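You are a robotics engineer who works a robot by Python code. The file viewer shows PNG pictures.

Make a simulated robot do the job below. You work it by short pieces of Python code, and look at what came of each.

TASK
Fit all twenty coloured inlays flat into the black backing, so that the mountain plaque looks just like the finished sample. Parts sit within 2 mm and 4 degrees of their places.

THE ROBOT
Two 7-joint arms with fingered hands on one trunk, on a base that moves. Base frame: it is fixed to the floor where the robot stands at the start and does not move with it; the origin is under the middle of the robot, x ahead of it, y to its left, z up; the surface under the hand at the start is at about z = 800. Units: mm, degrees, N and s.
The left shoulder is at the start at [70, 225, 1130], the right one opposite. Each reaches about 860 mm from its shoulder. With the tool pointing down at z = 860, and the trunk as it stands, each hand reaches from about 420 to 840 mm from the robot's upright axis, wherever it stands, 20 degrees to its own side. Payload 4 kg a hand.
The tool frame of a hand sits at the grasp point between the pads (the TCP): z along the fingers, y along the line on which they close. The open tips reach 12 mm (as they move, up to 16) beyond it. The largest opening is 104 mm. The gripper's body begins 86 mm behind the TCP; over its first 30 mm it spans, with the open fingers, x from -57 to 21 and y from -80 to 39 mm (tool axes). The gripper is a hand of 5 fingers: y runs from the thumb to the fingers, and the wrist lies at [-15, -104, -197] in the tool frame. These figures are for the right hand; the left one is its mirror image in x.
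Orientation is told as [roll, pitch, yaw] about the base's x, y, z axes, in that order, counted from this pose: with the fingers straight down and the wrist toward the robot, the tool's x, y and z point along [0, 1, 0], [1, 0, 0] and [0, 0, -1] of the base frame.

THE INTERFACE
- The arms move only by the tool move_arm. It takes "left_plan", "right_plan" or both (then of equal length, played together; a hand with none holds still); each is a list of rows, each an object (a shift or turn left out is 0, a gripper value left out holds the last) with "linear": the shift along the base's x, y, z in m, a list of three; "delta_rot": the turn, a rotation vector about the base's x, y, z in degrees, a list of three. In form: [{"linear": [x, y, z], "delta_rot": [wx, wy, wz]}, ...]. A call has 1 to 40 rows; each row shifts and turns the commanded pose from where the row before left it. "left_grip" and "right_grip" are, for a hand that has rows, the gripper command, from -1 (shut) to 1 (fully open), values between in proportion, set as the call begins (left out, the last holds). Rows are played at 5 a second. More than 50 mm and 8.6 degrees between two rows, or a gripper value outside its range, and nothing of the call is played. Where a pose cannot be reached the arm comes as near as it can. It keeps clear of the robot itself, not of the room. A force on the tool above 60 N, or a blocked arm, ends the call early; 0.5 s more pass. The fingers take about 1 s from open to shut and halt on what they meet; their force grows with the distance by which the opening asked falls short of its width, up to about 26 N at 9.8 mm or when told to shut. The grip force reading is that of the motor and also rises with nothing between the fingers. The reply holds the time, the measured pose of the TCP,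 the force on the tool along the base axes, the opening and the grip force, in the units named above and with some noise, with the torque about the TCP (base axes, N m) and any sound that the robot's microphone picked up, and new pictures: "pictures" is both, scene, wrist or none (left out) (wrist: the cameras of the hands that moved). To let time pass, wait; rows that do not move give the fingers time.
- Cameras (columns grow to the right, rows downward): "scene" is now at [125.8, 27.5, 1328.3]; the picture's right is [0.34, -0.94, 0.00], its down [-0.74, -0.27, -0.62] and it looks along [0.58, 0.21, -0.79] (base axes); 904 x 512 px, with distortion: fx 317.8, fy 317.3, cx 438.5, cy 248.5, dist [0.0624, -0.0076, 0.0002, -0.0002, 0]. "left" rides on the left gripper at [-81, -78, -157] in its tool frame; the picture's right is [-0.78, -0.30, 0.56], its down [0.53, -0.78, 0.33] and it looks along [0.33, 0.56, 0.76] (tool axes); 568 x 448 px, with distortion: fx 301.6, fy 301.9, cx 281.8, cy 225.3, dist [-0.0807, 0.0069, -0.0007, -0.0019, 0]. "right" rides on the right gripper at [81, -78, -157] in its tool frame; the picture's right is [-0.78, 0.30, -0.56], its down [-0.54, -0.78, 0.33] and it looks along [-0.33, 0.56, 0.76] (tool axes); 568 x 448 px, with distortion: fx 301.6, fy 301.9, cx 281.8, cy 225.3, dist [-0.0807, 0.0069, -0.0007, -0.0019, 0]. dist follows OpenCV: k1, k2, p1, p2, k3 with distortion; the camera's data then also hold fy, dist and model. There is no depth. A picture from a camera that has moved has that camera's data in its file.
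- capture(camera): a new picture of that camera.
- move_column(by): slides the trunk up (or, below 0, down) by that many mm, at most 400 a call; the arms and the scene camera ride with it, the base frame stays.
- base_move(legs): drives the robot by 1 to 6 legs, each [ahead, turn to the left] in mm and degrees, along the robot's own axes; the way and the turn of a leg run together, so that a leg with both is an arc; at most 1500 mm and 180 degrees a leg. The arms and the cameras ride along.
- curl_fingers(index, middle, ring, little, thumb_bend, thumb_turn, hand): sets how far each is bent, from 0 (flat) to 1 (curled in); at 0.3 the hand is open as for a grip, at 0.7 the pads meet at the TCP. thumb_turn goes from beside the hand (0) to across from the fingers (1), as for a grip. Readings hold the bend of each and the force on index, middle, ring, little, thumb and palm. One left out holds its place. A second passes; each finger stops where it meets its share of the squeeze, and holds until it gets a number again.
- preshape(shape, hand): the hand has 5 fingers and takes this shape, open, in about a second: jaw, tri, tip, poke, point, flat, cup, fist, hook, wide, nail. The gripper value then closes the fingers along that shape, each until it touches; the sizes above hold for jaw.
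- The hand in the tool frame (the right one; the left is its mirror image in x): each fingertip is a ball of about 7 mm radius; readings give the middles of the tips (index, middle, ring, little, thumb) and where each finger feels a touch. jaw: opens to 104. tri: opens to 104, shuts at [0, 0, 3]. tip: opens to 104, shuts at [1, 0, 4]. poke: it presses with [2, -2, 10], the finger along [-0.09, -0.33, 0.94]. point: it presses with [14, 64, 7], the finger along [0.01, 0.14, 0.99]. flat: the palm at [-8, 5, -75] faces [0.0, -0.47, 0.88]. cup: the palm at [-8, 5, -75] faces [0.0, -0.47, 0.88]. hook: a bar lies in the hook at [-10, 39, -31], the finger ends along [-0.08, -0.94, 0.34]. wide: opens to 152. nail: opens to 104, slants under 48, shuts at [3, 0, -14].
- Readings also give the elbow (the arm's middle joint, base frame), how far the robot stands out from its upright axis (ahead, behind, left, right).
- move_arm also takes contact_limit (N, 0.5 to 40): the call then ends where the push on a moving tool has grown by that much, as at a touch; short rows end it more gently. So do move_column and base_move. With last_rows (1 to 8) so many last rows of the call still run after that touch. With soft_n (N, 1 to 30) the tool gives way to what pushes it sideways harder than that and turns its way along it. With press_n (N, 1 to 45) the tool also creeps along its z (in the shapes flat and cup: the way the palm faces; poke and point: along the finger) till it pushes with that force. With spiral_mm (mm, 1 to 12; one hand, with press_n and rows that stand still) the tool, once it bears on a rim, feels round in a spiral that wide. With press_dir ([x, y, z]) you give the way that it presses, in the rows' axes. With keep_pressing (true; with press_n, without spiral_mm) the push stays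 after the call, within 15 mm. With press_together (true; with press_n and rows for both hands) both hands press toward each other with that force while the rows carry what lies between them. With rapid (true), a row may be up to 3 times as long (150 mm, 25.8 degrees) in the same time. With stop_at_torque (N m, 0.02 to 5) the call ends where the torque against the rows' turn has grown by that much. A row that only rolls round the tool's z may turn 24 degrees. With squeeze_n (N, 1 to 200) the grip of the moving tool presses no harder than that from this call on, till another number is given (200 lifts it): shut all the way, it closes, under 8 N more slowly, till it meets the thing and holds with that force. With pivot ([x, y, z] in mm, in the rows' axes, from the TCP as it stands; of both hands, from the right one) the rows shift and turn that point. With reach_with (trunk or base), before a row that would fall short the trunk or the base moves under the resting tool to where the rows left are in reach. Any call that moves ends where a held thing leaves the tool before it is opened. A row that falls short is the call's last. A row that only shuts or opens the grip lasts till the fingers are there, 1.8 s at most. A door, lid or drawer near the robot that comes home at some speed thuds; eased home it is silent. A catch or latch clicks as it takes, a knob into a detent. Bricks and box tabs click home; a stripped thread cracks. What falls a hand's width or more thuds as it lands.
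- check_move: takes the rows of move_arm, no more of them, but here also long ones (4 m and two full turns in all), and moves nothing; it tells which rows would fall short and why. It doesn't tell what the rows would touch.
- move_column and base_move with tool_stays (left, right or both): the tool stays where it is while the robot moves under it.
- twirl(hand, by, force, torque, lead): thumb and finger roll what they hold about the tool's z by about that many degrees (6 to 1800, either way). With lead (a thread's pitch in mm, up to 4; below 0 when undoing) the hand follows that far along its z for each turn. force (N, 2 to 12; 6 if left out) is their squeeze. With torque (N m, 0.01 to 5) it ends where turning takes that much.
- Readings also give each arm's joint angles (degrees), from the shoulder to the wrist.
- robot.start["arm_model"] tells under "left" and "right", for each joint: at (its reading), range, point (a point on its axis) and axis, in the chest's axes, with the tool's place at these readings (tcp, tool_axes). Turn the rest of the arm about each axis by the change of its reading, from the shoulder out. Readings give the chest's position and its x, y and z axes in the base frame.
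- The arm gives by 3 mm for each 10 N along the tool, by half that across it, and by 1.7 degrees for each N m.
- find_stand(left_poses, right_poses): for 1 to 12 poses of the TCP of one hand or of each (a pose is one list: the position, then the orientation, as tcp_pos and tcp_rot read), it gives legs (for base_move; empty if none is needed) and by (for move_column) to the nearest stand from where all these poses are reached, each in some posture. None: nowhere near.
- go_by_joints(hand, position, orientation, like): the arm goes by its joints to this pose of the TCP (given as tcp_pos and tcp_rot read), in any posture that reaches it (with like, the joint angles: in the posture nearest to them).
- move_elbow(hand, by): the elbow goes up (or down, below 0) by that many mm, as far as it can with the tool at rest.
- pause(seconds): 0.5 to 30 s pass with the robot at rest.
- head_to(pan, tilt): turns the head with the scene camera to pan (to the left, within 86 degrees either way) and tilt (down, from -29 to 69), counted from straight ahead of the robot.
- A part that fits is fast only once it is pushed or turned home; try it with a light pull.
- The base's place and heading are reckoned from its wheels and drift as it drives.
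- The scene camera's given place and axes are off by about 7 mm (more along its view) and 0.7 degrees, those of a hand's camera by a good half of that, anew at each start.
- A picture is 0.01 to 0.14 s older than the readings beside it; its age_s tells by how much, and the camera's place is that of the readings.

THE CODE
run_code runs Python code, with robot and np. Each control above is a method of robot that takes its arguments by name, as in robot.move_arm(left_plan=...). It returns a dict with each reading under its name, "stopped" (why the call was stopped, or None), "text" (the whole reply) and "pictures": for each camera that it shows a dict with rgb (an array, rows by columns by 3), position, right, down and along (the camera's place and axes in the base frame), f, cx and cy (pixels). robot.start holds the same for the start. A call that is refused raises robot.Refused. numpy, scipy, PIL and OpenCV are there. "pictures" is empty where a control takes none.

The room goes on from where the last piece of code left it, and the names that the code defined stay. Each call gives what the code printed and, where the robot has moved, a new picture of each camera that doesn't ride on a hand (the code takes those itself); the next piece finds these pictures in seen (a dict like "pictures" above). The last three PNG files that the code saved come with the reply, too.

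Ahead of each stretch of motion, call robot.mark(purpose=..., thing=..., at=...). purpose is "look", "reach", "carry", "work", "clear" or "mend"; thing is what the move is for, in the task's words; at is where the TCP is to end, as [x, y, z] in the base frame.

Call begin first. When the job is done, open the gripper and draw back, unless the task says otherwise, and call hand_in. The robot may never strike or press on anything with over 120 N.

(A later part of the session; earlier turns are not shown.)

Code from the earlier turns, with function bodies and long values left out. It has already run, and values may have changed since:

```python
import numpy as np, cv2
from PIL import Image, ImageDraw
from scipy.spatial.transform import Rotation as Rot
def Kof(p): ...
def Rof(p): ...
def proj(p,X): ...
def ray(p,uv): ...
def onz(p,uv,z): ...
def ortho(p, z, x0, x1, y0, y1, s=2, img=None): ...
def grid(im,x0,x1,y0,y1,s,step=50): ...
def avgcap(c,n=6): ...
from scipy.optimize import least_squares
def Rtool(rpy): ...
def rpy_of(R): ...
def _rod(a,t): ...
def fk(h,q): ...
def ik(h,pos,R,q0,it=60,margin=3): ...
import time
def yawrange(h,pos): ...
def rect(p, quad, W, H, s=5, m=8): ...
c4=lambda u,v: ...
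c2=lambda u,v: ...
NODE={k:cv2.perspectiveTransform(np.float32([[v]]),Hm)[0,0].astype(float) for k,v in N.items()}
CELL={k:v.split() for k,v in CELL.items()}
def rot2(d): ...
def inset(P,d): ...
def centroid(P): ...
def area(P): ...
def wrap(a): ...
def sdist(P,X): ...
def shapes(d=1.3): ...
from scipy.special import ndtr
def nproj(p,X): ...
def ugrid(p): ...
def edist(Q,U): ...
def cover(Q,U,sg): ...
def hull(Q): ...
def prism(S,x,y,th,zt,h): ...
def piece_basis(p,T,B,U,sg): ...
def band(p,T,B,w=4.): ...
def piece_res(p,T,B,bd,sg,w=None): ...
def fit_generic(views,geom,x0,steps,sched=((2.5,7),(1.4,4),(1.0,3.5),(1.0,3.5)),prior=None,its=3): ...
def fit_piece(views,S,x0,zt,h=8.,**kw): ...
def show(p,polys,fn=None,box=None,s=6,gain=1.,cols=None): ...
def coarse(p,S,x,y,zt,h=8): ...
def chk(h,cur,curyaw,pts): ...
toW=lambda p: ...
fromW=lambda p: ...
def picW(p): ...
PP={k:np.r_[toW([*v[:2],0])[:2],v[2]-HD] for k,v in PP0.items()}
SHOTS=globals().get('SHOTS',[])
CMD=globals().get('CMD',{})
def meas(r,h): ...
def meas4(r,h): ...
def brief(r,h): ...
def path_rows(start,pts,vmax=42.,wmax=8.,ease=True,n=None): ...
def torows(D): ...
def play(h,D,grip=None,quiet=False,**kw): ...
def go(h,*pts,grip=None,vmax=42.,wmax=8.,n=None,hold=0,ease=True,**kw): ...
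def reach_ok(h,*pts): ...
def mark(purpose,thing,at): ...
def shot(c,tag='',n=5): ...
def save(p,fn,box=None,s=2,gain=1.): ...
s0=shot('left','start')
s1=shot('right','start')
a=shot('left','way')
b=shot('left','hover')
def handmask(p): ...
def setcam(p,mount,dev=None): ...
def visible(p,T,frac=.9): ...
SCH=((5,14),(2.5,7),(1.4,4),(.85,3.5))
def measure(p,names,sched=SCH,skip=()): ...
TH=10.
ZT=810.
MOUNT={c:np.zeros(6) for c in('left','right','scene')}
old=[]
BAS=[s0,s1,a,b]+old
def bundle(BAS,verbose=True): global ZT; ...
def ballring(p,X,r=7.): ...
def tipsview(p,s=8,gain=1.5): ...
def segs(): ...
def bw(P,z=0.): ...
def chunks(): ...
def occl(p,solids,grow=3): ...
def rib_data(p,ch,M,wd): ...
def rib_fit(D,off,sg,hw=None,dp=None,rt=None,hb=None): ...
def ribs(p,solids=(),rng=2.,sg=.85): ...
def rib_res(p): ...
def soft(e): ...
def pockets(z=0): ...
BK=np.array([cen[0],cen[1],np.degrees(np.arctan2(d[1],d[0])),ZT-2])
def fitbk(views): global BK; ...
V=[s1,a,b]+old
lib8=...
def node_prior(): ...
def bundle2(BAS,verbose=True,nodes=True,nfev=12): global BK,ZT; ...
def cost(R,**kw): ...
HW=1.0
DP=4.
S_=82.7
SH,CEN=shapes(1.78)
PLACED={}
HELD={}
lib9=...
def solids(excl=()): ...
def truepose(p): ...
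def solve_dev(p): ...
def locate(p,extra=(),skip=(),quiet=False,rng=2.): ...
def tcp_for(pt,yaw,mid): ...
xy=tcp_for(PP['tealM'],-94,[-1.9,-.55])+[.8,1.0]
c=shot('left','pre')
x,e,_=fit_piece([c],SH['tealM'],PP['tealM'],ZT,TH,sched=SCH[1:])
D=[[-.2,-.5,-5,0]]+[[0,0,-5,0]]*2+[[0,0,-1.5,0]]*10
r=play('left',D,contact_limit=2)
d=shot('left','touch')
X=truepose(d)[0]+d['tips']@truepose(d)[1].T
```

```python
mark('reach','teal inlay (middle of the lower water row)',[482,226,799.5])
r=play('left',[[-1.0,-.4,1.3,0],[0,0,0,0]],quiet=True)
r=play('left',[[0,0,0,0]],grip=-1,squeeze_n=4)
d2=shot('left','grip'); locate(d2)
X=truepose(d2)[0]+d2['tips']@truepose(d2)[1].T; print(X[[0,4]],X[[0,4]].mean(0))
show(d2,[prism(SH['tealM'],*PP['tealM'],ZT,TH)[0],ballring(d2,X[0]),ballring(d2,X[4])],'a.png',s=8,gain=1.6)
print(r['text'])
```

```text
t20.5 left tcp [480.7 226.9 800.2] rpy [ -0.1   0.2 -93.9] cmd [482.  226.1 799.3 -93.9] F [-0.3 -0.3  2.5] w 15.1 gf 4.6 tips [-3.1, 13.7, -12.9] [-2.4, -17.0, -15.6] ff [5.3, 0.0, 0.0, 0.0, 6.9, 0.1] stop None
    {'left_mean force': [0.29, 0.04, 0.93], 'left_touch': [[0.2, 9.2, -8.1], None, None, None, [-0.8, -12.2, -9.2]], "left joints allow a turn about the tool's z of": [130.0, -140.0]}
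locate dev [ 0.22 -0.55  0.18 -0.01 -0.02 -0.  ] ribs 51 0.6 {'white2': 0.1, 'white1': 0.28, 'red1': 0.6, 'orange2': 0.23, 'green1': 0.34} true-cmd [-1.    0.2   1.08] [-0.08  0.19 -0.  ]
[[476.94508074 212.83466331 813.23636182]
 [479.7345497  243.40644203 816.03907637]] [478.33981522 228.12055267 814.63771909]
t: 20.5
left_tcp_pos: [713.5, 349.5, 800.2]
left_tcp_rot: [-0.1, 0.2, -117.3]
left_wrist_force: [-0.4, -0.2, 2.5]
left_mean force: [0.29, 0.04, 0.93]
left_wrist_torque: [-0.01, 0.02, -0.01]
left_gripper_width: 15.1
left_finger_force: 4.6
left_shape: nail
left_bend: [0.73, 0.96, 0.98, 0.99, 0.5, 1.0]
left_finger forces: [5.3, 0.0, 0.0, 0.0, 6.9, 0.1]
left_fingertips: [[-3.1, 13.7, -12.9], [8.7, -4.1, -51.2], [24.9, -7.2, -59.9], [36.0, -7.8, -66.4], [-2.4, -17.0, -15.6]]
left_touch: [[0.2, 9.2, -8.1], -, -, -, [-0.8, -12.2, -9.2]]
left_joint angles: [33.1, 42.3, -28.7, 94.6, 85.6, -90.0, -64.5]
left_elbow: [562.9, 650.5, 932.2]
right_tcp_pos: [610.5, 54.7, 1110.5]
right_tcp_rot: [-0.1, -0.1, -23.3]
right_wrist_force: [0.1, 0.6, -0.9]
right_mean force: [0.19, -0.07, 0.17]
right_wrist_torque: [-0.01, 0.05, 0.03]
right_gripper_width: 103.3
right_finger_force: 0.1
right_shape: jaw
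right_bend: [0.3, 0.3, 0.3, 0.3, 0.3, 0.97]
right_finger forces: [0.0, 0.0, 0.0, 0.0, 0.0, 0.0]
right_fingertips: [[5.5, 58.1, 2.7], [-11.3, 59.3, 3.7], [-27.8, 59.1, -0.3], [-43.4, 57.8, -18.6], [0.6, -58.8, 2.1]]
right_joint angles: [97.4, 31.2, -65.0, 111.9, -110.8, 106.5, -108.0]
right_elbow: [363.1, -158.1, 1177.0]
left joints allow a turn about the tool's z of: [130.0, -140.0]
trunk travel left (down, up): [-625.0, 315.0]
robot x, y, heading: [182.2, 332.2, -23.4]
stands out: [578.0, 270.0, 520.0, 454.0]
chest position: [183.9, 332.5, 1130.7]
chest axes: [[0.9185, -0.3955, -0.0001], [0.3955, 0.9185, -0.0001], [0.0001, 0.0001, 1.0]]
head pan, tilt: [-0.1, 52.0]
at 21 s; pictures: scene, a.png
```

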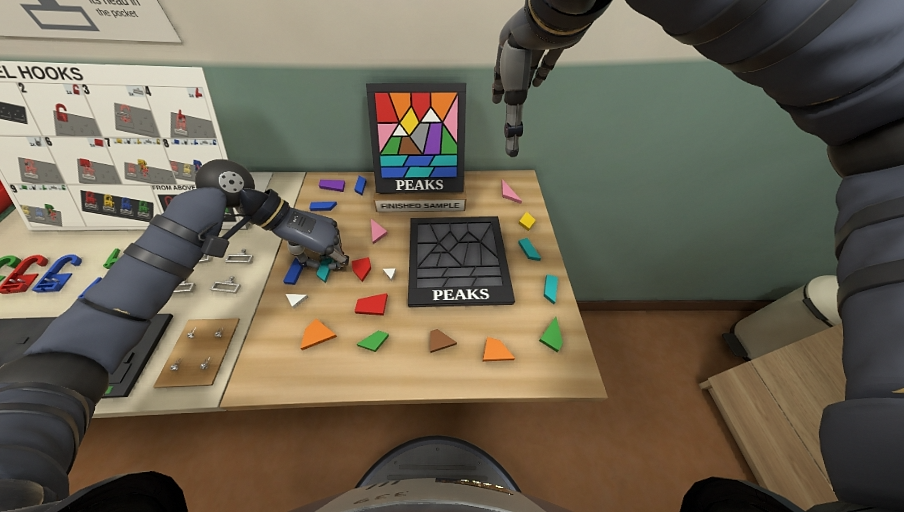

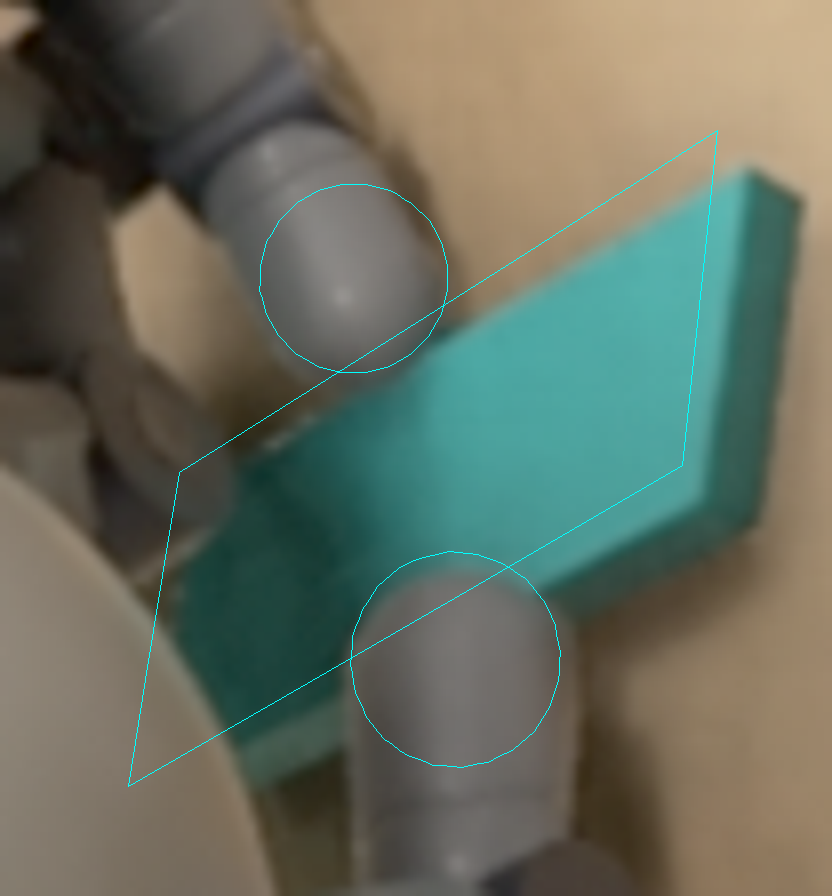

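```python
lib10=r'''
def pose6(S,x):
    # x: centre of the top face, turn, tilts about x and y
    R=Rot.from_rotvec(np.radians([x[4],x[5],0])).as_matrix()@Rot.from_euler('z',x[3],degrees=True).as_matrix()
    T=np.c_[S,np.zeros(len(S))]@R.T+x[:3]; return T,T-R[:,2]*TH
def x2R(x): return Rot.from_rotvec(np.radians([x[4],x[5],0])).as_matrix()@Rot.from_euler('z',x[3],degrees=True).as_matrix()
def R2x(t,R,ref=0.):
    n=R[:,2]; ax=np.cross([0,0,1.],n); s=np.linalg.norm(ax); v=ax/s*np.arctan2(s,n[2]) if s>1e-9 else np.zeros(3)
    Q=Rot.from_rotvec(v).as_matrix().T@R; th=np.degrees(np.arctan2(Q[1,0],Q[0,0]))
    return np.r_[t,ref+wrap(th-ref),np.degrees(v[:2])]
def handmask(p,tipr=9.3):
    M=np.ones(p['rgb'].shape[:2],np.uint8)
    poly=np.array([(0,640),(180,445),(300,365),(385,340),(430,358),(478,362),(510,420),(500,500),(528,555),(520,590),(500,612),(532,690),(625,690),(650,740),(640,785),(535,800),(480,815),(345,730),(300,820),(240,896),(0,896)])/2
    sx=1 if p['cam']=='left' else -1
    if sx<0: poly=np.c_[565-poly[:,0],poly[:,1]]
    cv2.fillPoly(M,[np.round(poly).astype(np.int32)],0)
    q=dict(p); setcam(q,MOUNT[p['cam']]); X=q['tcp']+q['tips']@q['R'].T; uv=proj(q,X)
    for i,k in((0,(228,200)),(4,(296,368))):
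        k=(k[0] if sx>0 else 565-k[0],k[1]); ring=proj(q,ballring(q,X[i],tipr))
        cv2.fillConvexPoly(M,np.round(hull(np.r_[ring,ring-uv[i]+k])).astype(np.int32),0)
    return M>0
def edge_obs(p,T,B,M,rng=2.,sg=.78,bottoms=True,step=9.):
    G=ugrid(p); H,W=M.shape; t=nproj(p,T); b=nproj(p,B); n=len(T); out=[]; wd=3.+rng*.8; ar=np.sign(area(t))
    for i in range(n):
        j=(i+1)%n; L=np.linalg.norm(T[j]-T[i]); e=t[j]-t[i]; Lp=np.linalg.norm(e); e=e/Lp; nn=np.array([e[1],-e[0]])*ar
        m=min(.3,2.5/Lp); nc=max(1,int(round(L*(1-2*m)/step))); es=np.linspace(m,1-m,nc+1)
        for c in range(nc):
            sm=(es[c]+es[c+1])/2; qt=nproj(p,T[i]+(T[j]-T[i])*sm); qb=nproj(p,B[i]+(B[j]-B[i])*sm); w=(qb-qt)@nn
            eb=b[j]-b[i]; eb/=np.linalg.norm(eb); nb=np.array([eb[1],-eb[0]])*ar
            hl=Lp*(es[c+1]-es[c])/2
            for kind in(('t',) if w<3.5 else ('t','b') if bottoms else ('t',)):
                q0,n0,X=(qt,nn,T[i]+(T[j]-T[i])*sm) if kind=='t' else (qb,nb,B[i]+(B[j]-B[i])*sm)
                uv=proj(p,X)
                if not(5<uv[0]<W-6 and 5<uv[1]<H-6): continue
                rad=hl+wd+5; x0,y0=np.maximum(uv-rad,0).astype(int); x1,y1=np.minimum(uv+rad+1,[W,H]).astype(int)
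                U=G[y0:y1,x0:x1].reshape(-1,2); I=p['rgb'][y0:y1,x0:x1].reshape(-1,3).astype(float); Mk=M[y0:y1,x0:x1].ravel()
                d=(U-q0)@n0; s=(U-q0)@e/hl; thin=kind=='t' and .3<w<3.5
                lo,hi=-wd,wd
                if thin: hi=wd+w
                elif kind=='t' and w>=3.5: hi=min(wd,w-1.)
                elif kind=='b': lo=-min(wd,w-1.)
                k=(np.abs(s)<1)&(d>lo)&(d<hi); n00=k.sum(); k&=Mk
                dt=edist(t,U); io=i if ar>0 else (n-2-i)%n; dt[:,io]=99
                if kind=='t': k&=~((d<0)&(dt.min(1)<1.2))
                if w>=3.5:
                    dq=edist(np.array([t[i],t[j],b[j],b[i]]),U)[:,[1,3]].min(1); k&=~(((d>0) if kind=='t' else (d<0))&(dq<1.))
                if k.sum()<max(18,.6*n00) or (k&(d<-1.2)).sum()<5 or (k&(d>(w if thin else 0)+1.2)).sum()<5: continue
                d=d[k]; s=s[k]; I=I[k]
                def cost(o):
                    A1=ndtr(-(d-o)/sg); A2=ndtr((d-o-(w if thin else 0))/sg); A3=1-A1-A2
                    A=np.c_[A1,A2,A1*s,A2*s,A3]; Rg=np.array([[-.5*.8,0,0,0,.8],[0,0,.3,0,0],[0,0,0,.3,0]])
                    cf=np.linalg.solve(A.T@A+Rg.T@Rg+1e-6*np.eye(5),A.T@I); return ((I-A@cf)**2).sum()+((Rg@cf)**2).sum(),cf
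                l2=max(-rng,lo+.8); h2=min(rng,hi-.8); offs=np.arange(l2,h2+.01,.25)
                if len(offs)<4: continue
                cs=np.array([cost(o)[0] for o in offs]); ii=cs.argmin()
                if ii in(0,len(offs)-1): continue
                cv=cs[ii-1]-2*cs[ii]+cs[ii+1]; o=offs[ii]+.125*(cs[ii-1]-cs[ii+1])/cv; c0,cf=cost(o)
                rms=np.sqrt(c0/len(d)/3); con=np.linalg.norm(cf[0]-cf[1])
                if con<12 or rms>.2*con: continue
                sd=np.sqrt((4*rms/np.sqrt(cv/2/.0625))**2+(.3 if thin else .15 if kind=='t' else .3)**2)
                out.append(dict(i=i,s=sm,kind=kind,n=n0,val=q0@n0+o,sd=sd,off=o,uv=uv,col=cf[0]))
    return out
def edge_res(p,E,T,B):
    if not E: return np.zeros(0)
    n=len(T); X=np.array([(V[e['i']]+(V[(e['i']+1)%n]-V[e['i']])*e['s']) for e in E for V in [T if e['kind']=='t' else B]])
    return ((nproj(p,X)*np.array([e['n'] for e in E])).sum(1)-[e['val'] for e in E])/[e['sd'] for e in E]
def fit6(views,k,x0,sd,masks=None,rngs=(7,4,2,1.5),bottoms=True,xp=None):
    x=np.array(x0,float); xp=x.copy() if xp is None else np.array(xp,float); S=SH[k]; masks=masks or [p['mask'] for p in views]
    for rng in rngs:
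        T,B=pose6(S,x); Es=[edge_obs(p,T,B,M,rng,sg=.78 if rng<3 else 1.2,bottoms=bottoms and rng<3) for p,M in zip(views,masks)]
        sc=max(1,rng/1.5); sd2=np.array(sd,float)
        if rng>3: sd2[[2,4,5]]=np.minimum(sd2[[2,4,5]],[.2,.7,.7])
        def f(x):
            T,B=pose6(S,x); return np.r_[soft(np.concatenate([edge_res(p,E,T,B) for p,E in zip(views,Es)])/sc),(x-xp)/sd2]
        s=least_squares(f,x); x=s.x
    r=s.fun[:-6]
    return x,dict(n=len(r),rms=round(float(np.sqrt((r**2).mean())),2) if len(r) else 9,sd=np.round(np.sqrt(np.diag(np.linalg.inv(s.jac.T@s.jac))),2),edges=sorted({e['i'] for E in Es for e in E}))
def world2tool(p,x):
    t,R=truepose(p); return R.T@(x[:3]-t),R.T@x2R(x)
def tool2world(t,R,g,ref=0.): return R2x(t+R@g[0],R@g[1],ref)
def table6(k): return np.r_[PP[k][:2],ZT,PP[k][2],0,0]
def draw6(p,k,x,fn,extra=(),s=7,gain=1.4):
    T,B=pose6(SH[k],x); return show(p,[T,B]+list(extra),fn,s=s,gain=gain,cols=[(255,255,255),(255,0,255)]+[(0,255,255)]*len(extra))
'''
open('lib10.py','w').write(lib10); exec(lib10)
for p in(b,c,d,d2):
    p['mask']=handmask(p)
    x,info=fit6([p],'tealM',table6('tealM'),[5,5,.05,8,.05,.05]); print(p['tag'],np.round(x,2),info)
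    x2,info=fit6([p],'tealM',x,[5,5,.3,8,5,5],rngs=(2,1.5)); print('   free tilt',np.round(x2,2),info)
G0=world2tool(d2,x2); print('in tool',G0[0])
HELD['left']='tealM'
mark('carry','teal inlay (middle of the lower water row)',[*CMD['left'][:2],830])
r=play('left',[[0,0,4,0],[0,0,8,0],[0,0,10,0],[0,0,8,0]])
e=shot('left','lift'); locate(e)
xp=tool2world(*truepose(e),G0,176); x,info=fit6([e],'tealM',xp,[3,3,.4,6,8,8]); print(np.round(xp,2),np.round(x,2),info)
draw6(e,'tealM',x,'a.png')
```

```text
hover [479.56 226.62 810.02 175.33   0.    -0.  ] {'n': 14, 'rms': 0.66, 'sd': array([0.11, 0.05, 0.05, 0.24, 0.05, 0.05]), 'edges': [1, 2, 3]}
   free tilt [479.7  226.62 810.09 176.07   0.8   -1.99] {'n': 14, 'rms': 0.53, 'sd': array([0.15, 0.11, 0.3 , 0.5 , 0.74, 1.21]), 'edges': [1, 2, 3]}
pre [479.44 226.63 810.01 175.17   0.01   0.  ] {'n': 17, 'rms': 0.95, 'sd': array([0.09, 0.06, 0.05, 0.22, 0.05, 0.05]), 'edges': [0, 1, 2, 3]}
   free tilt [479.5  226.51 809.72 175.18   0.72   0.09] {'n': 17, 'rms': 0.8, 'sd': array([0.14, 0.13, 0.28, 0.43, 0.53, 0.62]), 'edges': [0, 1, 2, 3]}
touch [479.62 226.57 810.02 174.81  -0.    -0.  ] {'n': 17, 'rms': 0.88, 'sd': array([0.09, 0.05, 0.05, 0.19, 0.05, 0.05]), 'edges': [1, 2, 3]}
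   free tilt [479.85 226.45 809.83 175.56  -0.26  -1.52] {'n': 17, 'rms': 0.72, 'sd': array([0.14, 0.14, 0.28, 0.46, 0.46, 0.87]), 'edges': [1, 2, 3]}
grip [479.62 229.39 810.02 174.06   0.    -0.  ] {'n': 10, 'rms': 0.81, 'sd': array([0.09, 0.07, 0.05, 0.21, 0.05, 0.05]), 'edges': [1, 2, 3]}
   free tilt [479.8  229.39 810.04 175.17   0.67  -2.  ] {'n': 9, 'rms': 0.43, 'sd': array([0.14, 0.15, 0.29, 0.5 , 0.71, 0.89]), 'edges': [1, 2, 3]}
in tool [-1.3741745  -3.00072753 -9.64595595]
t21.8 left tcp [480.8 225.4 829.1] rpy [ -0.1   0.2 -93.9] cmd [482.  226.1 829.3 -93.9] F [-0.3 -0.   0. ] w 14.8 gf 3.8 tips [-3.1, 13.7, -12.9] [-2.4, -17.0, -15.6] ff [4.4, 0.0, 0.1, 0.0, 4.7, 0.0] stop None
    {'left_touch': [[0.0, 8.3, -7.5], None, None, None, [-0.1, -12.9, -8.1]], "left joints allow a turn about the tool's z of": [130.0, -130.0]}
locate dev [ 1.77  0.93 -0.05 -0.07  0.02  0.07] ribs 55 0.65 {'blue3': 0.2, 'white2': 0.26, 'white1': 0.25, 'red1': 0.64, 'orange2': 0.25, 'green1': 0.4, 'brown': 0.27} true-cmd [ 0.65  0.19 -0.25] [-0.12  0.13  0.07]
[481.45 229.39 838.71 175.23   0.61  -1.96] [478.63 227.71 838.64 175.24  -0.93  -5.71] {'n': 9, 'rms': 0.55, 'sd': array([0.14, 0.19, 0.39, 0.47, 0.69, 0.91]), 'edges': [1, 2, 3]}
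at 22 s; pictures: scene, a.png
```

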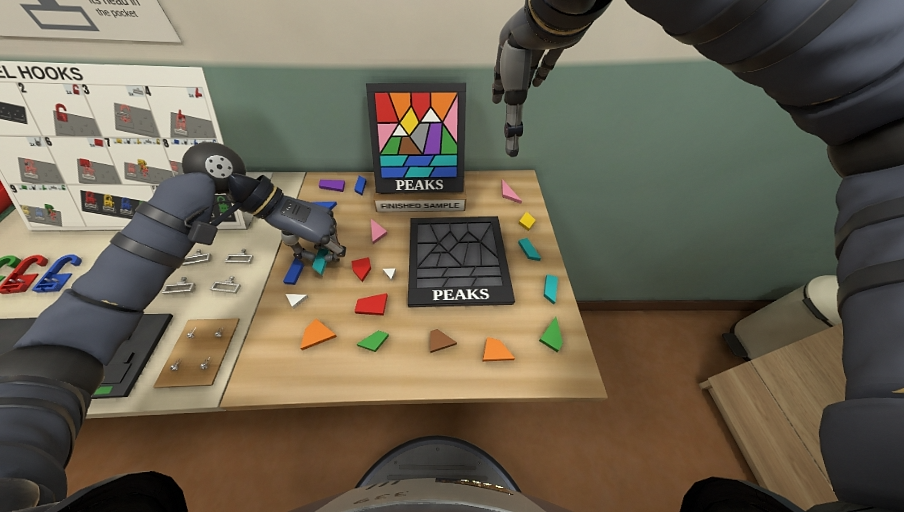

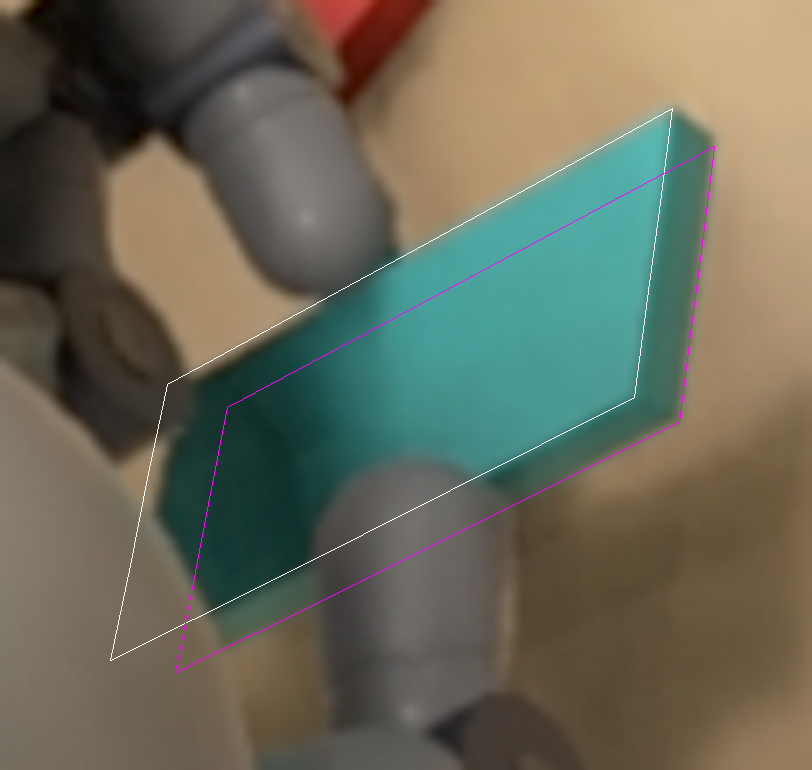

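```python
box=(240,230,370,350)
ims=[]
for p in(d2,e):
    q=dict(p); setcam(q,MOUNT['left']); X=q['tcp']+q['tips']@q['R'].T
    ims.append(np.array(show(q,[ballring(q,X[0]),ballring(q,X[4])],None,box,6,1.5)))
    print(p['R'].T@(p['given']['position']-p['tcp']), p['age_s'])
Image.fromarray(np.concatenate(ims,1)).save('a.png')
save(e,'b.png',None,2)
```

```text
[ -80.31683775  -79.53595817 -157.18338631] 0.051
[ -83.11577488  -77.98187081 -157.88393139] 0.051
at 22 s; pictures: a.png, b.png
```

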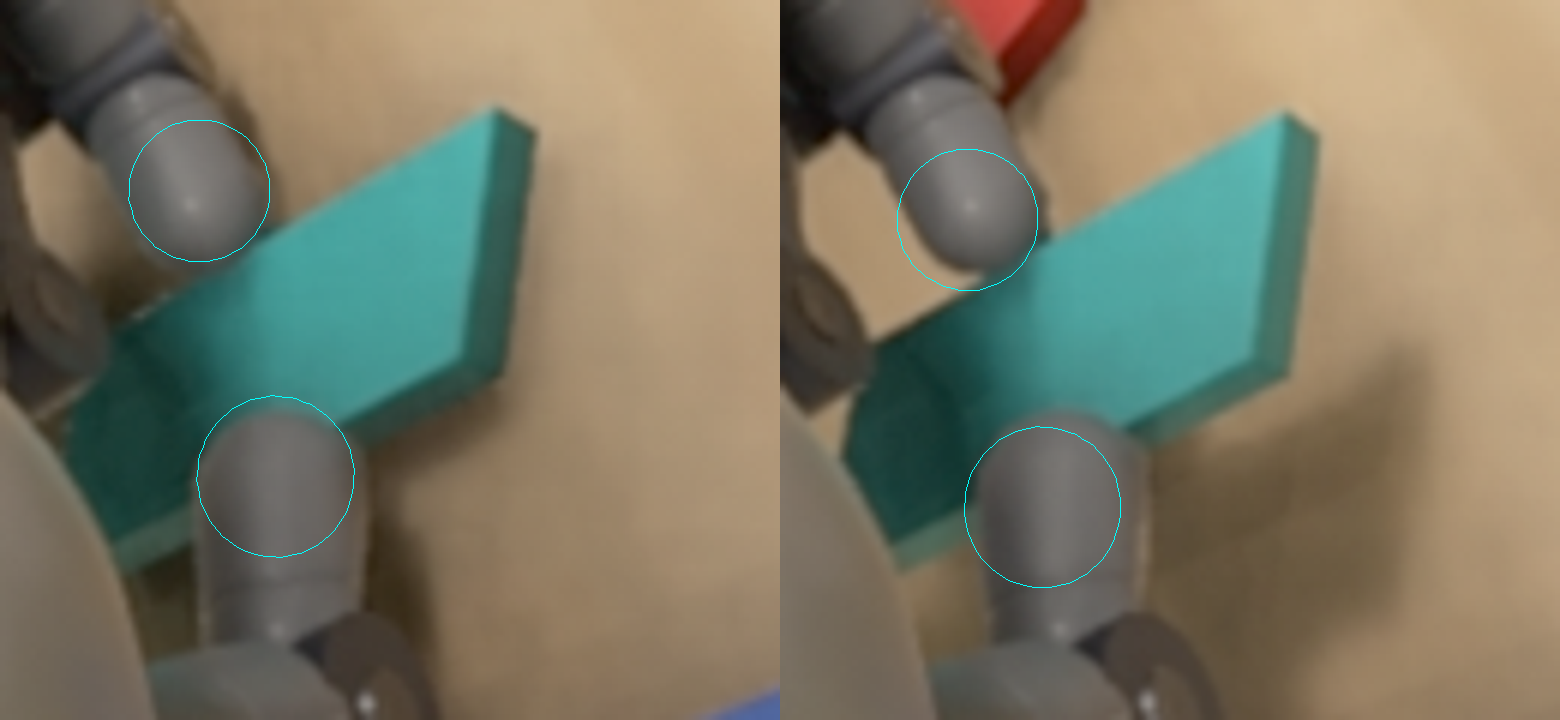

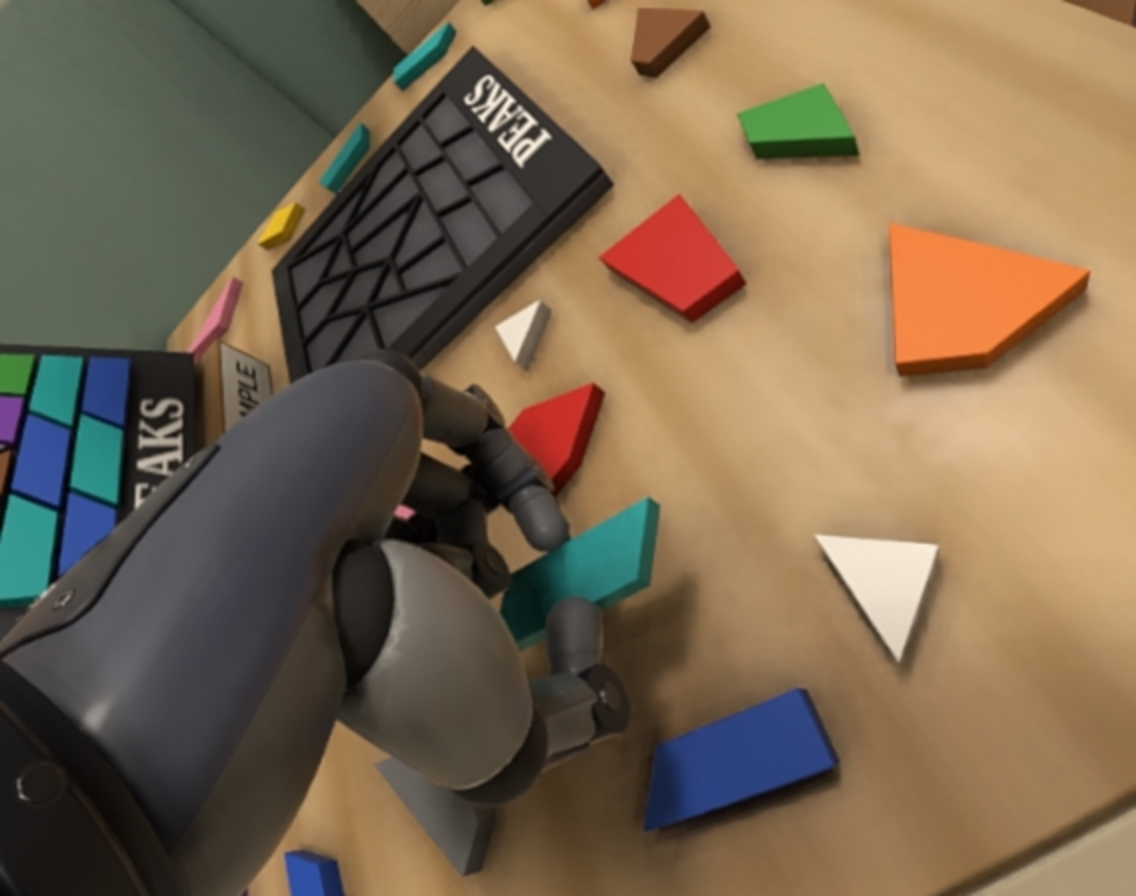

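```python
NOM={}
for h in('left','right'):
    ps=[p for p in SHOTS+old if p['cam']==h]
    T=np.array([p['R'].T@(p['given']['position']-p['tcp']) for p in ps]); Rs=Rot.from_matrix([Rof(p['given'])@p['R'] for p in ps])
    print(h,np.round(T,1).tolist()); print(np.round(np.degrees((Rs*Rs.mean().inv()).as_rotvec()),2).tolist())
    NOM[h]=(T.mean(0),Rs.mean().as_matrix())
for p in SHOTS:
    if p['cam']=='left': 
        print(p['tag'],'read-cmd',np.round(p['tcp']-p['cmd'][:3],1),'cam-cmd',np.round(p['given']['position']-p['R']@NOM['left'][0]-p['cmd'][:3],1),'vis-cmd',np.round(p['position']-Rof(p).T@MOUNT['left'][:3]-truepose(p)[1]@NOM['left'][0]-p['cmd'][:3],1))
```

```text
left [[-81.8, -77.0, -156.9], [-79.8, -78.4, -155.7], [-80.8, -80.1, -157.4], [-81.0, -78.5, -155.0], [-81.2, -79.8, -156.6], [-80.3, -79.5, -157.2], [-83.1, -78.0, -157.9], [-80.1, -75.8, -155.9]]
[[0.02, 0.04, 0.16], [0.1, 0.03, -0.0], [-0.01, 0.01, -0.05], [-0.09, 0.09, 0.01], [-0.1, 0.01, -0.01], [-0.03, -0.12, 0.02], [-0.03, -0.08, -0.05], [0.13, 0.03, -0.07]]
right [[81.8, -77.3, -157.7], [81.9, -77.4, -157.7], [81.4, -78.1, -155.6]]
[[-0.03, 0.01, 0.0], [-0.04, 0.0, 0.0], [0.07, -0.01, -0.0]]
start read-cmd [-0. -0.  0.] cam-cmd [ 1.4 -0.8  0.3] vis-cmd [ 1.6 -0.3  0.3]
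way read-cmd [-0.1 -0.9  0.5] cam-cmd [ 0.8 -0.1 -0.3] vis-cmd [0.4 0.1 0. ]
hover read-cmd [-1.  -1.1 -0.7] cam-cmd [-0.7  0.6  0.1] vis-cmd [-0.5  0.3 -0.1]
pre read-cmd [-0.9 -1.  -0.7] cam-cmd [-0.8 -0.9 -2.3] vis-cmd [-0.5 -0.  -1.1]
touch read-cmd [0. 0. 0.] cam-cmd [-0.1  1.4  0.1] vis-cmd [0.3 1.8 1. ]
grip read-cmd [-1.2  0.7  0.9] cam-cmd [-0.4  1.8  1.5] vis-cmd [-0.1  1.3  1.7]
lift read-cmd [-1.1 -0.7 -0.2] cam-cmd [-3.2 -1.   1.1] vis-cmd [-1.4 -0.1  1.1]
at 22 s; pictures: none, as the robot has not moved
```

```python
NOM['left']=(np.array([-81.,-78.2,-156.7]),NOM['left'][1]); NOM['right']=(np.array([81.,-78.2,-156.7]),NOM['right'][1])
lib11=r'''
def fuse(p):
    if 'raw' not in p: p['raw']=(p['tcp'].copy(),p['R'].copy(),dict(p['given']))
    t,R,g=p['raw']; nt,nR=NOM[p['cam']]
    R=Rot.from_matrix([R,Rof(g).T@nR]).mean().as_matrix()
    t=.72*t+.28*(g['position']-R@nt); p['tcp']=t; p['R']=R; C=nR@R.T
    p['given']=dict(position=t+R@nt,right=C[0],down=C[1],along=C[2]); setcam(p,MOUNT[p['cam']]); return p
_shot0=globals().get('_shot0',shot)
def shot(c,tag='',n=5):
    p=_shot0(c,tag,n)
    return p if c=='scene' else fuse(p)
def measure(p,names,rngs=(3,1.5),skip=(),**kw):
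    p['obs']={}
    for k in names:
        if k in skip: continue
        T,B=prism(SH[k],*PP[k],ZT,TH)
        if not visible(p,T,.85): continue
        d=T.mean(0)-p['position']
        if -d[2]/np.linalg.norm(d)<.45: continue
        x,info=fit6([p],k,table6(k),[5,5,.02,3,.02,.02],rngs=rngs)
        if info['n']>=6 and info['rms']<1.3 and max(info['sd'][:2])<.4: p['obs'][k]=(proj(p,[x[0],x[1],ZT]),np.array([x[0],x[1],x[3]]),info['rms'])
'''
open('lib11.py','w').write(lib11); exec(lib11)
exec(lib8.replace('[.35,.35,.35,.07,.07,.07]','[.5,.5,.5,.06,.06,.06]'))
NN=list(NODE)
t=time.time()
BAS=[s0,s1,a,b,c,d,e]+old
for p in BAS+[d2]: 
    keep={k:np.array(p[k]) for k in('position','right','down','along')}
    fuse(p); p['mask']=handmask(p); p.update(keep); p['dev']=np.zeros(6)
    measure(p,PP,skip=(('tealM',) if p['tag'] in('lift','grip') else ())+(('blueM',) if (p['tag']=='old' and p['cam']=='right') else ()))
    ribs(p,solids(),rng=1.5,sg=.78)
bundle2(BAS,True,nodes=False)
for k in PP:
    v=[p['obs'][k][1][2] for p in BAS if k in p['obs']]
    print(k,np.round(PP[k],1),np.round(v,1))
    if v: PP[k][2]=np.median(v)
for p in BAS[2:7]: t_,R_=truepose(p); print(p['tag'],np.round(t_-p['cmd'][:3],2),np.round(wrap(rpy_of(R_)-[0,0,p['cmd'][3]]),2))
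print(time.time()-t)
```

```text
mounts [-3.25 -4.44  7.62 -0.34 -0.48 -0.24  1.63 -2.99  4.85 -0.25  0.13  0.19] 
sd [0.37 0.42 0.35 0.12 0.08 0.17 0.84 1.17 0.84 0.15 0.11 0.17 0.2  1.05 1.04 0.06 1.27 0.53 0.22 0.23] ZT 810.02 BK [514.17 -34.87 -87.58 814.29] cost 64.1 626
left start [ 0.24  0.17  0.12  0.01 -0.02  0.  ] [0.06 0.05 0.   0.2  0.08 0.07 0.06 0.08] 0 
right start [ 0.2  -0.06  0.07  0.   -0.    0.01] [0.07 0.06 0.04 0.11 0.05] 88 0.55
left way [-0.37  0.38 -0.44  0.07  0.06  0.  ] [0.09 0.05 0.05 0.06 0.25 0.07 0.25 0.11 0.08] 81 0.45
left hover [ 0.2  -0.05  0.06  0.   -0.02 -0.03] [0.06 0.06 0.02 0.02 0.09 0.13 0.09] 54 0.46
left pre [ 0.04 -0.32  0.09 -0.07 -0.01  0.03] [0.1  0.08 0.06 0.1  0.08] 54 0.52
left touch [-0.19  0.12  0.55  0.01  0.03 -0.01] [0.01 0.05 0.13] 53 0.54
left lift [-0.11 -0.24  0.42 -0.04  0.04 -0.01] [0.01 0.03 0.06 0.06 0.01 0.15] 54 0.54
left old [ 0.05 -0.   -0.88 -0.01  0.04  0.01] [0.2  0.12 0.05 0.05 0.12 0.11 0.24 0.18 0.08 0.26 0.19 0.2 ] 72 0.52
right old [-0.05  0.   -0.12 -0.    0.   -0.  ] [0.15 0.03 0.1  0.16 0.21 0.04 0.   0.  ] 86 0.47
purple [723.3 264.9 363.1] [362.8 363.1 362.7]
blueM [724.3 197.2 176.3] [176.3 176.3]
blue1 [650.8 274.  273.4] [273.5]
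grey [573.7 251.6  46.1] [45.9 46.5 46.3]
pink1 [574.6 138.  137.4] [137.2 137.4 137.1 136.9 137.4]
blue3 [468.3 285.7 173.9] [174.  173.6 173.7 173.7 173.6]
tealM [478.3 225.1 176. ] [175.6 175.4 175.3 175.6]
red2 [479.  156.3 286.5] [286.3 286.1]
white2 [407.5 265.4  88.3] [88.3 88.6 88.5 88.5 88.5 88.6 88.5]
white1 [466.6  98.5 219.3] [218.9 219.1 219.1 218.8 218.9 219.2 218.9]
red1 [397.  123.7 356. ] [355.8 356.  356.  356.  355.9]
orange2 [341.2 210.4 234.1] [234.1 234.3]
green1 [329.  110.7 251.6] [252.5 252.5 252.5 252.5 251.9]
brown [330.4  -0.6 288.4] [289.  288.6 288.9]
pink2 [ 701.9 -163.2  295.7] [296.  295.7]
yellow [ 608.  -193.   274.7] [275.2 274.7 274.8]
teal3 [ 529.6 -184.3   19.6] [19.7 19.7]
teal1 [ 437.4 -210.9  163.2] [163.5]
green2 [ 342.6 -194.   234.3] [234.1]
orange1 [306.9 -89.7 345. ] []
way [-0.26 -0.23 -0.21] [-0.07  0.22  0.14]
hover [-0.7  -0.64 -0.45] [-0.16  0.11  0.05]
pre [-0.8  -1.31 -1.06] [-0.26  0.17  0.02]
touch [-0.24  0.53  0.55] [-0.13  0.27 -0.04]
lift [-1.86 -0.99  0.54] [-0.15  0.18 -0.05]
28.044460773468018
at 22 s; pictures: none, as the robot has not moved
```

```python
lib12=r'''
GR=globals().get('GR',{})
def target6(k,flip=False,dz=0.):
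    c=bw(CEN[k]); return np.r_[c[:2],BK[3]-DP+TH+dz,BK[2]+(180 if flip else 0),0,0]
def inhand(p,k,sd=(2,2,.3,5,6,6),fn=None,rngs=(4,2,1.5)):
    h=p['cam']; p['mask']=handmask(p); setcam(p,MOUNT[h]); p['dev']=np.zeros(6)
    xp=tool2world(*truepose(p),GR[h]); locate(p,extra=[pose6(SH[k],xp)])
    xp=tool2world(*truepose(p),GR[h]); x,info=fit6([p],k,xp,sd,rngs=rngs)
    print('held',np.round(x,2),'change',np.round(x-xp,2),info); p['x']=x; p['g']=world2tool(p,x)
    if fn: draw6(p,k,x,fn,extra=[bw(inset([NODE[n] for n in CELL[k]],HW))])
    return x
def tcp_to_put(g,x6,ref):
    # level tool pose that brings the held piece over x6
    yaw=ref+wrap(x6[3]-R2x(np.zeros(3),Rtool([0,0,0])@g[1])[3]-ref)
    return np.r_[x6[:3]-Rtool([0,0,yaw])@g[0],yaw]
def correction(p,x,x6):
    t,R=truepose(p); dth=wrap(x6[3]-x[3]); v=x[:3]-t; v[:2]=rot2(dth)@v[:2]
    return np.r_[x6[:3]-v-t,dth]
'''
open('lib12.py','w').write(lib12); exec(lib12)
locate(d2,skip=('tealM',)); x,info=fit6([d2],'tealM',[478.3,228,ZT,175,0,0],[5,5,.05,8,1,1]); GR['left']=world2tool(d2,x); print(x,info,GR['left'][0])
GR['left']=(GR['left'][0]+[0,0,.5],GR['left'][1])
x=inhand(e,'tealM'); GR['left']=e['g']; print(e['g'][0])
T6=target6('tealM'); q=tcp_to_put(GR['left'],T6,0); print(T6,q)
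mark('carry','teal inlay (middle of the lower water row)',q)
q[2]+=11; mid=CMD['left']*.8+q*.2; mid[2]=852; m2=CMD['left']*.1+q*.9; m2[2]=850
r=go('left',mid,m2,q,vmax=35,wmax=7); f=shot('left','over'); x=inhand(f,'tealM',fn='a.png'); print(correction(f,x,T6))
save(f,'b.png')
```

```text
locate dev [ 0.25 -0.78 -0.17 -0.01  0.01 -0.04] ribs 51 0.54 {'white2': 0.16, 'white1': 0.04, 'red1': 0.15, 'orange2': 0.29, 'green1': 0.07} true-cmd [-0.81  0.33  0.84] [-0.16  0.2  -0.06]
[478.45400751 227.85600021 810.0178351  174.47538714   0.05907342  -0.84861293] {'n': 10, 'rms': 0.59, 'sd': array([0.12, 0.07, 0.05, 0.38, 0.55, 0.67]), 'edges': [1, 2, 3]} [-2.80738028 -1.2350992  -9.86291185]
locate dev [-0.09 -0.23  0.35 -0.06  0.05 -0.02] ribs 55 0.54 {'blue3': 0.08, 'white2': 0.04, 'white1': 0.06, 'red1': 0.05, 'green1': 0.03} true-cmd [-1.84 -0.98  0.47] [-0.16  0.16 -0.06]
held [477.36 226.61 839.05 175.52  -1.34  -5.28] change [-0.06  0.06 -0.09  1.04 -1.36 -4.44] {'n': 10, 'rms': 0.9, 'sd': array([0.13, 0.14, 0.29, 0.48, 0.73, 0.95]), 'edges': [1, 2, 3]}
[-2.87081962 -1.2907705  -9.26974111]
[443.42418373 -37.86096668 820.28788769 -87.57994109   0.           0.        ] [444.56611818 -34.92776374 811.01814658   2.93789645]
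t25.5 left tcp [445.7 -33.1 822.1] rpy [-0.2  0.1  2.9] cmd [444.6 -34.9 822.    2.9] F [-0.1 -0.   0. ] w 14.9 gf 4.2 tips [-3.1, 13.7, -12.9] [-2.4, -17.0, -15.6] ff [4.2, 0.0, 0.0, 0.0, 4.3, 0.0] stop None
    {'left_touch': [[-0.4, 9.0, -7.8], None, None, None, [1.1, -12.0, -6.9]], "left joints allow a turn about the tool's z of": [250.0, -10.0]}
locate dev [-0.09  1.07 -0.12  0.03 -0.02  0.08] ribs 50 0.86 {'teal3': 0.44} true-cmd [1.36 3.14 0.02] [-0.12  0.06  0.06]
held [444.68 -35.27 831.3  -88.37  11.17  -2.  ] change [-0.12 -0.57 -0.01 -0.85  5.71 -1.21] {'n': 8, 'rms': 0.39, 'sd': array([0.2 , 0.14, 0.29, 0.78, 1.04, 0.93]), 'edges': [1, 2, 3]}
[ -1.29900204  -2.57100768 -11.01093368   0.78750747]
at 25 s; pictures: scene, a.png, b.png
```

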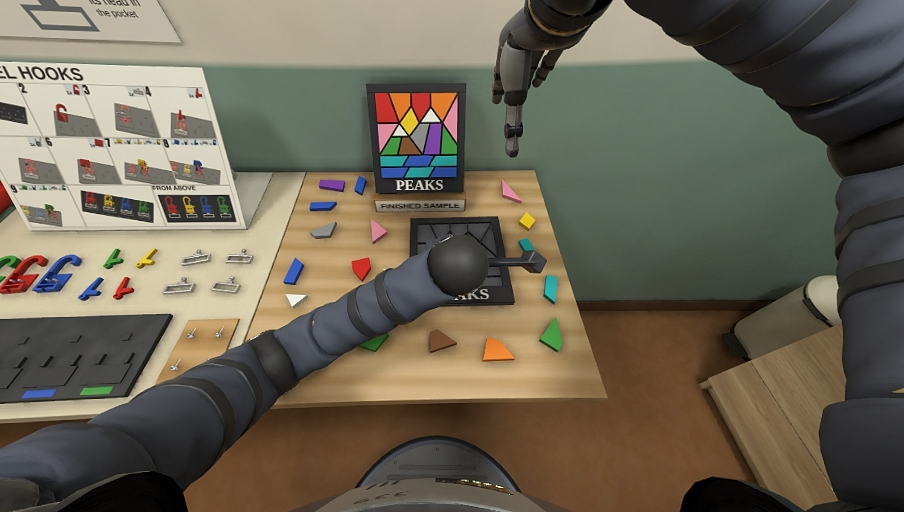

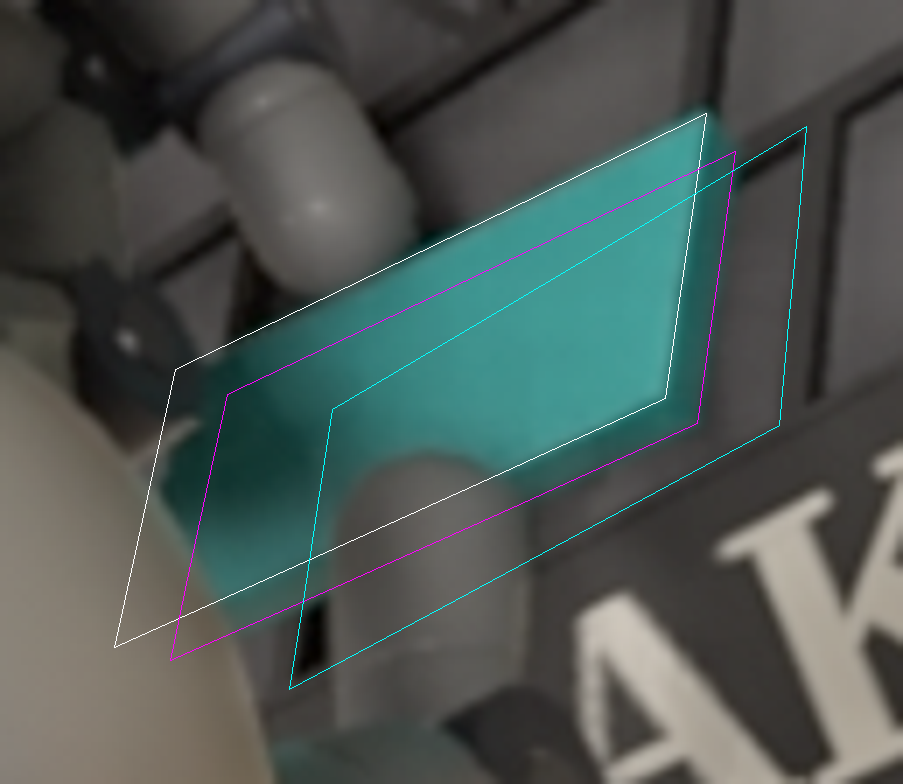

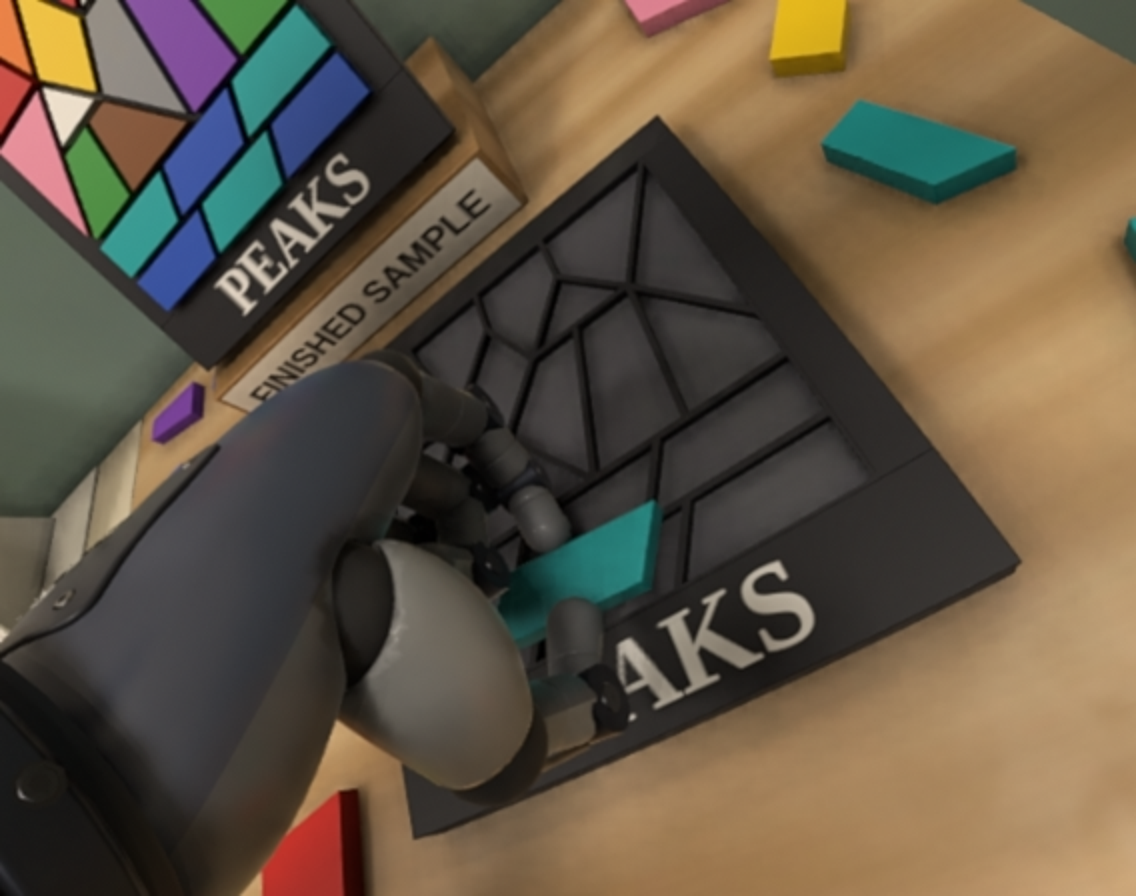

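```python
t=time.time()
BAS=[s0,s1,a,b,c,e,f]+old
bundle2(BAS,True,nodes=True,nfev=6)
print({k:np.round(v,1).tolist() for k,v in NODE.items()})
SH,CEN=shapes(1.78)
RRf=[r for r in f['ribs'] if not r['D']['border']]
offs=np.arange(-1,1.01,.1)
for hw in(.8,1.0,1.2): print(hw,[round(float(cost(RRf,sg=.78,hw=hw,dp=dp)),3) for dp in(3.5,4,4.5)])
x=inhand(f,'tealM',sd=(2,2,.3,5,15,6)); T6=target6('tealM'); print(T6,correction(f,x,T6))
show(f,pockets(),'a.png',(190,60,460,330),4.5,1.8)
print(time.time()-t)
```

```text
mounts [-3.55 -4.56  7.15 -0.33 -0.46 -0.22  3.07 -3.19  4.29 -0.26  0.15  0.21] 
sd [0.34 0.43 0.48 0.07 0.04 0.08 0.99 0.86 0.78 0.09 0.1  0.1  0.2  0.62 0.78 0.06 0.48 0.43 0.1  0.23] ZT 810.01 BK [514.48 -35.68 -87.55 814.31] cost 58.3 649
left start [ 0.26  0.2   0.38 -0.   -0.03 -0.  ] [0.05 0.05 0.   0.22 0.1  0.11 0.07 0.11] 0 
right start [ 0.21 -0.06  0.07  0.    0.    0.01] [0.06 0.06 0.05 0.12 0.12] 88 0.59
left way [-0.43  0.3  -0.21  0.06  0.07 -0.01] [0.09 0.03 0.06 0.07 0.26 0.06 0.26 0.11 0.05] 81 0.39
left hover [ 0.13 -0.    0.04  0.   -0.02 -0.04] [0.05 0.06 0.02 0.01 0.08 0.1  0.16] 54 0.41
left pre [ 0.   -0.26 -0.03 -0.06 -0.01  0.02] [0.11 0.1  0.07 0.1  0.09] 54 0.45
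left lift [-0.16 -0.18  0.34 -0.03  0.03 -0.03] [0.04 0.03 0.07 0.06 0.04] 55 0.46
left over [-0.02  0.   -0.19  0.01 -0.01  0.04] [0.08] 50 0.55
left old [ 0.05  0.02 -0.38 -0.02  0.03  0.01] [0.19 0.13 0.03 0.06 0.13 0.12 0.23 0.16 0.09 0.23 0.16 0.14] 72 0.5
right old [-0.05 -0.02 -0.08 -0.    0.   -0.  ] [0.14 0.03 0.08 0.16 0.21 0.09 0.   0.  ] 86 0.48
{'TL': [-82.9, 83.0], 'T1': [-55.2, 83.0], 'T2': [-10.8, 83.0], 'T3': [27.5, 83.0], 'TR': [83.0, 83.0], 'A': [-11.1, 59.0], 'B': [27.3, 57.0], 'L1': [-82.9, 27.6], 'C': [-36.7, 27.5], 'D': [4.3, 27.5], 'E': [25.7, 27.5], 'F': [50.7, 27.5], 'G': [-55.7, 1.7], 'H': [-33.2, 1.7], 'I': [-17.9, 1.8], 'R1': [83.0, -17.0], 'L2': [-82.9, -35.1], 'J': [-44.1, -35.1], 'K': [9.3, -35.1], 'M': [45.9, -35.1], 'R2': [82.9, -35.1], 'N1': [-20.5, -35.1], 'N2': [34.7, -35.1], 'L3': [-83.0, -59.0], 'O1': [-34.7, -59.0], 'P1': [-20.6, -59.0], 'O2': [20.5, -59.0], 'P2': [34.6, -59.0], 'R3': [82.9, -59.0], 'BL': [-83.0, -83.0], 'Q1': [-34.7, -83.0], 'Q2': [20.5, -83.0], 'BR': [82.9, -83.0]}
0.8 [8.028, 7.885, 7.845]
1.0 [7.514, 7.432, 7.537]
1.2 [7.133, 7.3, 7.574]
locate dev [-0.05 -0.04 -0.15  0.02 -0.    0.07] ribs 51 0.54 {'teal3': 0.11} true-cmd [ 1.4   2.04 -0.01] [-0.12  0.07  0.05]
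held [444.78 -35.96 831.25 -87.56  11.8   -0.87] change [-0.05 -0.16 -0.03 -0.03  6.35 -0.09] {'n': 9, 'rms': 0.57, 'sd': array([0.15, 0.14, 0.3 , 0.59, 1.06, 0.86]), 'edges': [1, 2, 3]}
[443.55861445 -38.65845215 820.30926962 -87.55347291   0.           0.        ] [ -1.22295431  -2.69365311 -10.94470439   0.00805198]
15.437243223190308
at 25 s; pictures: a.png
```

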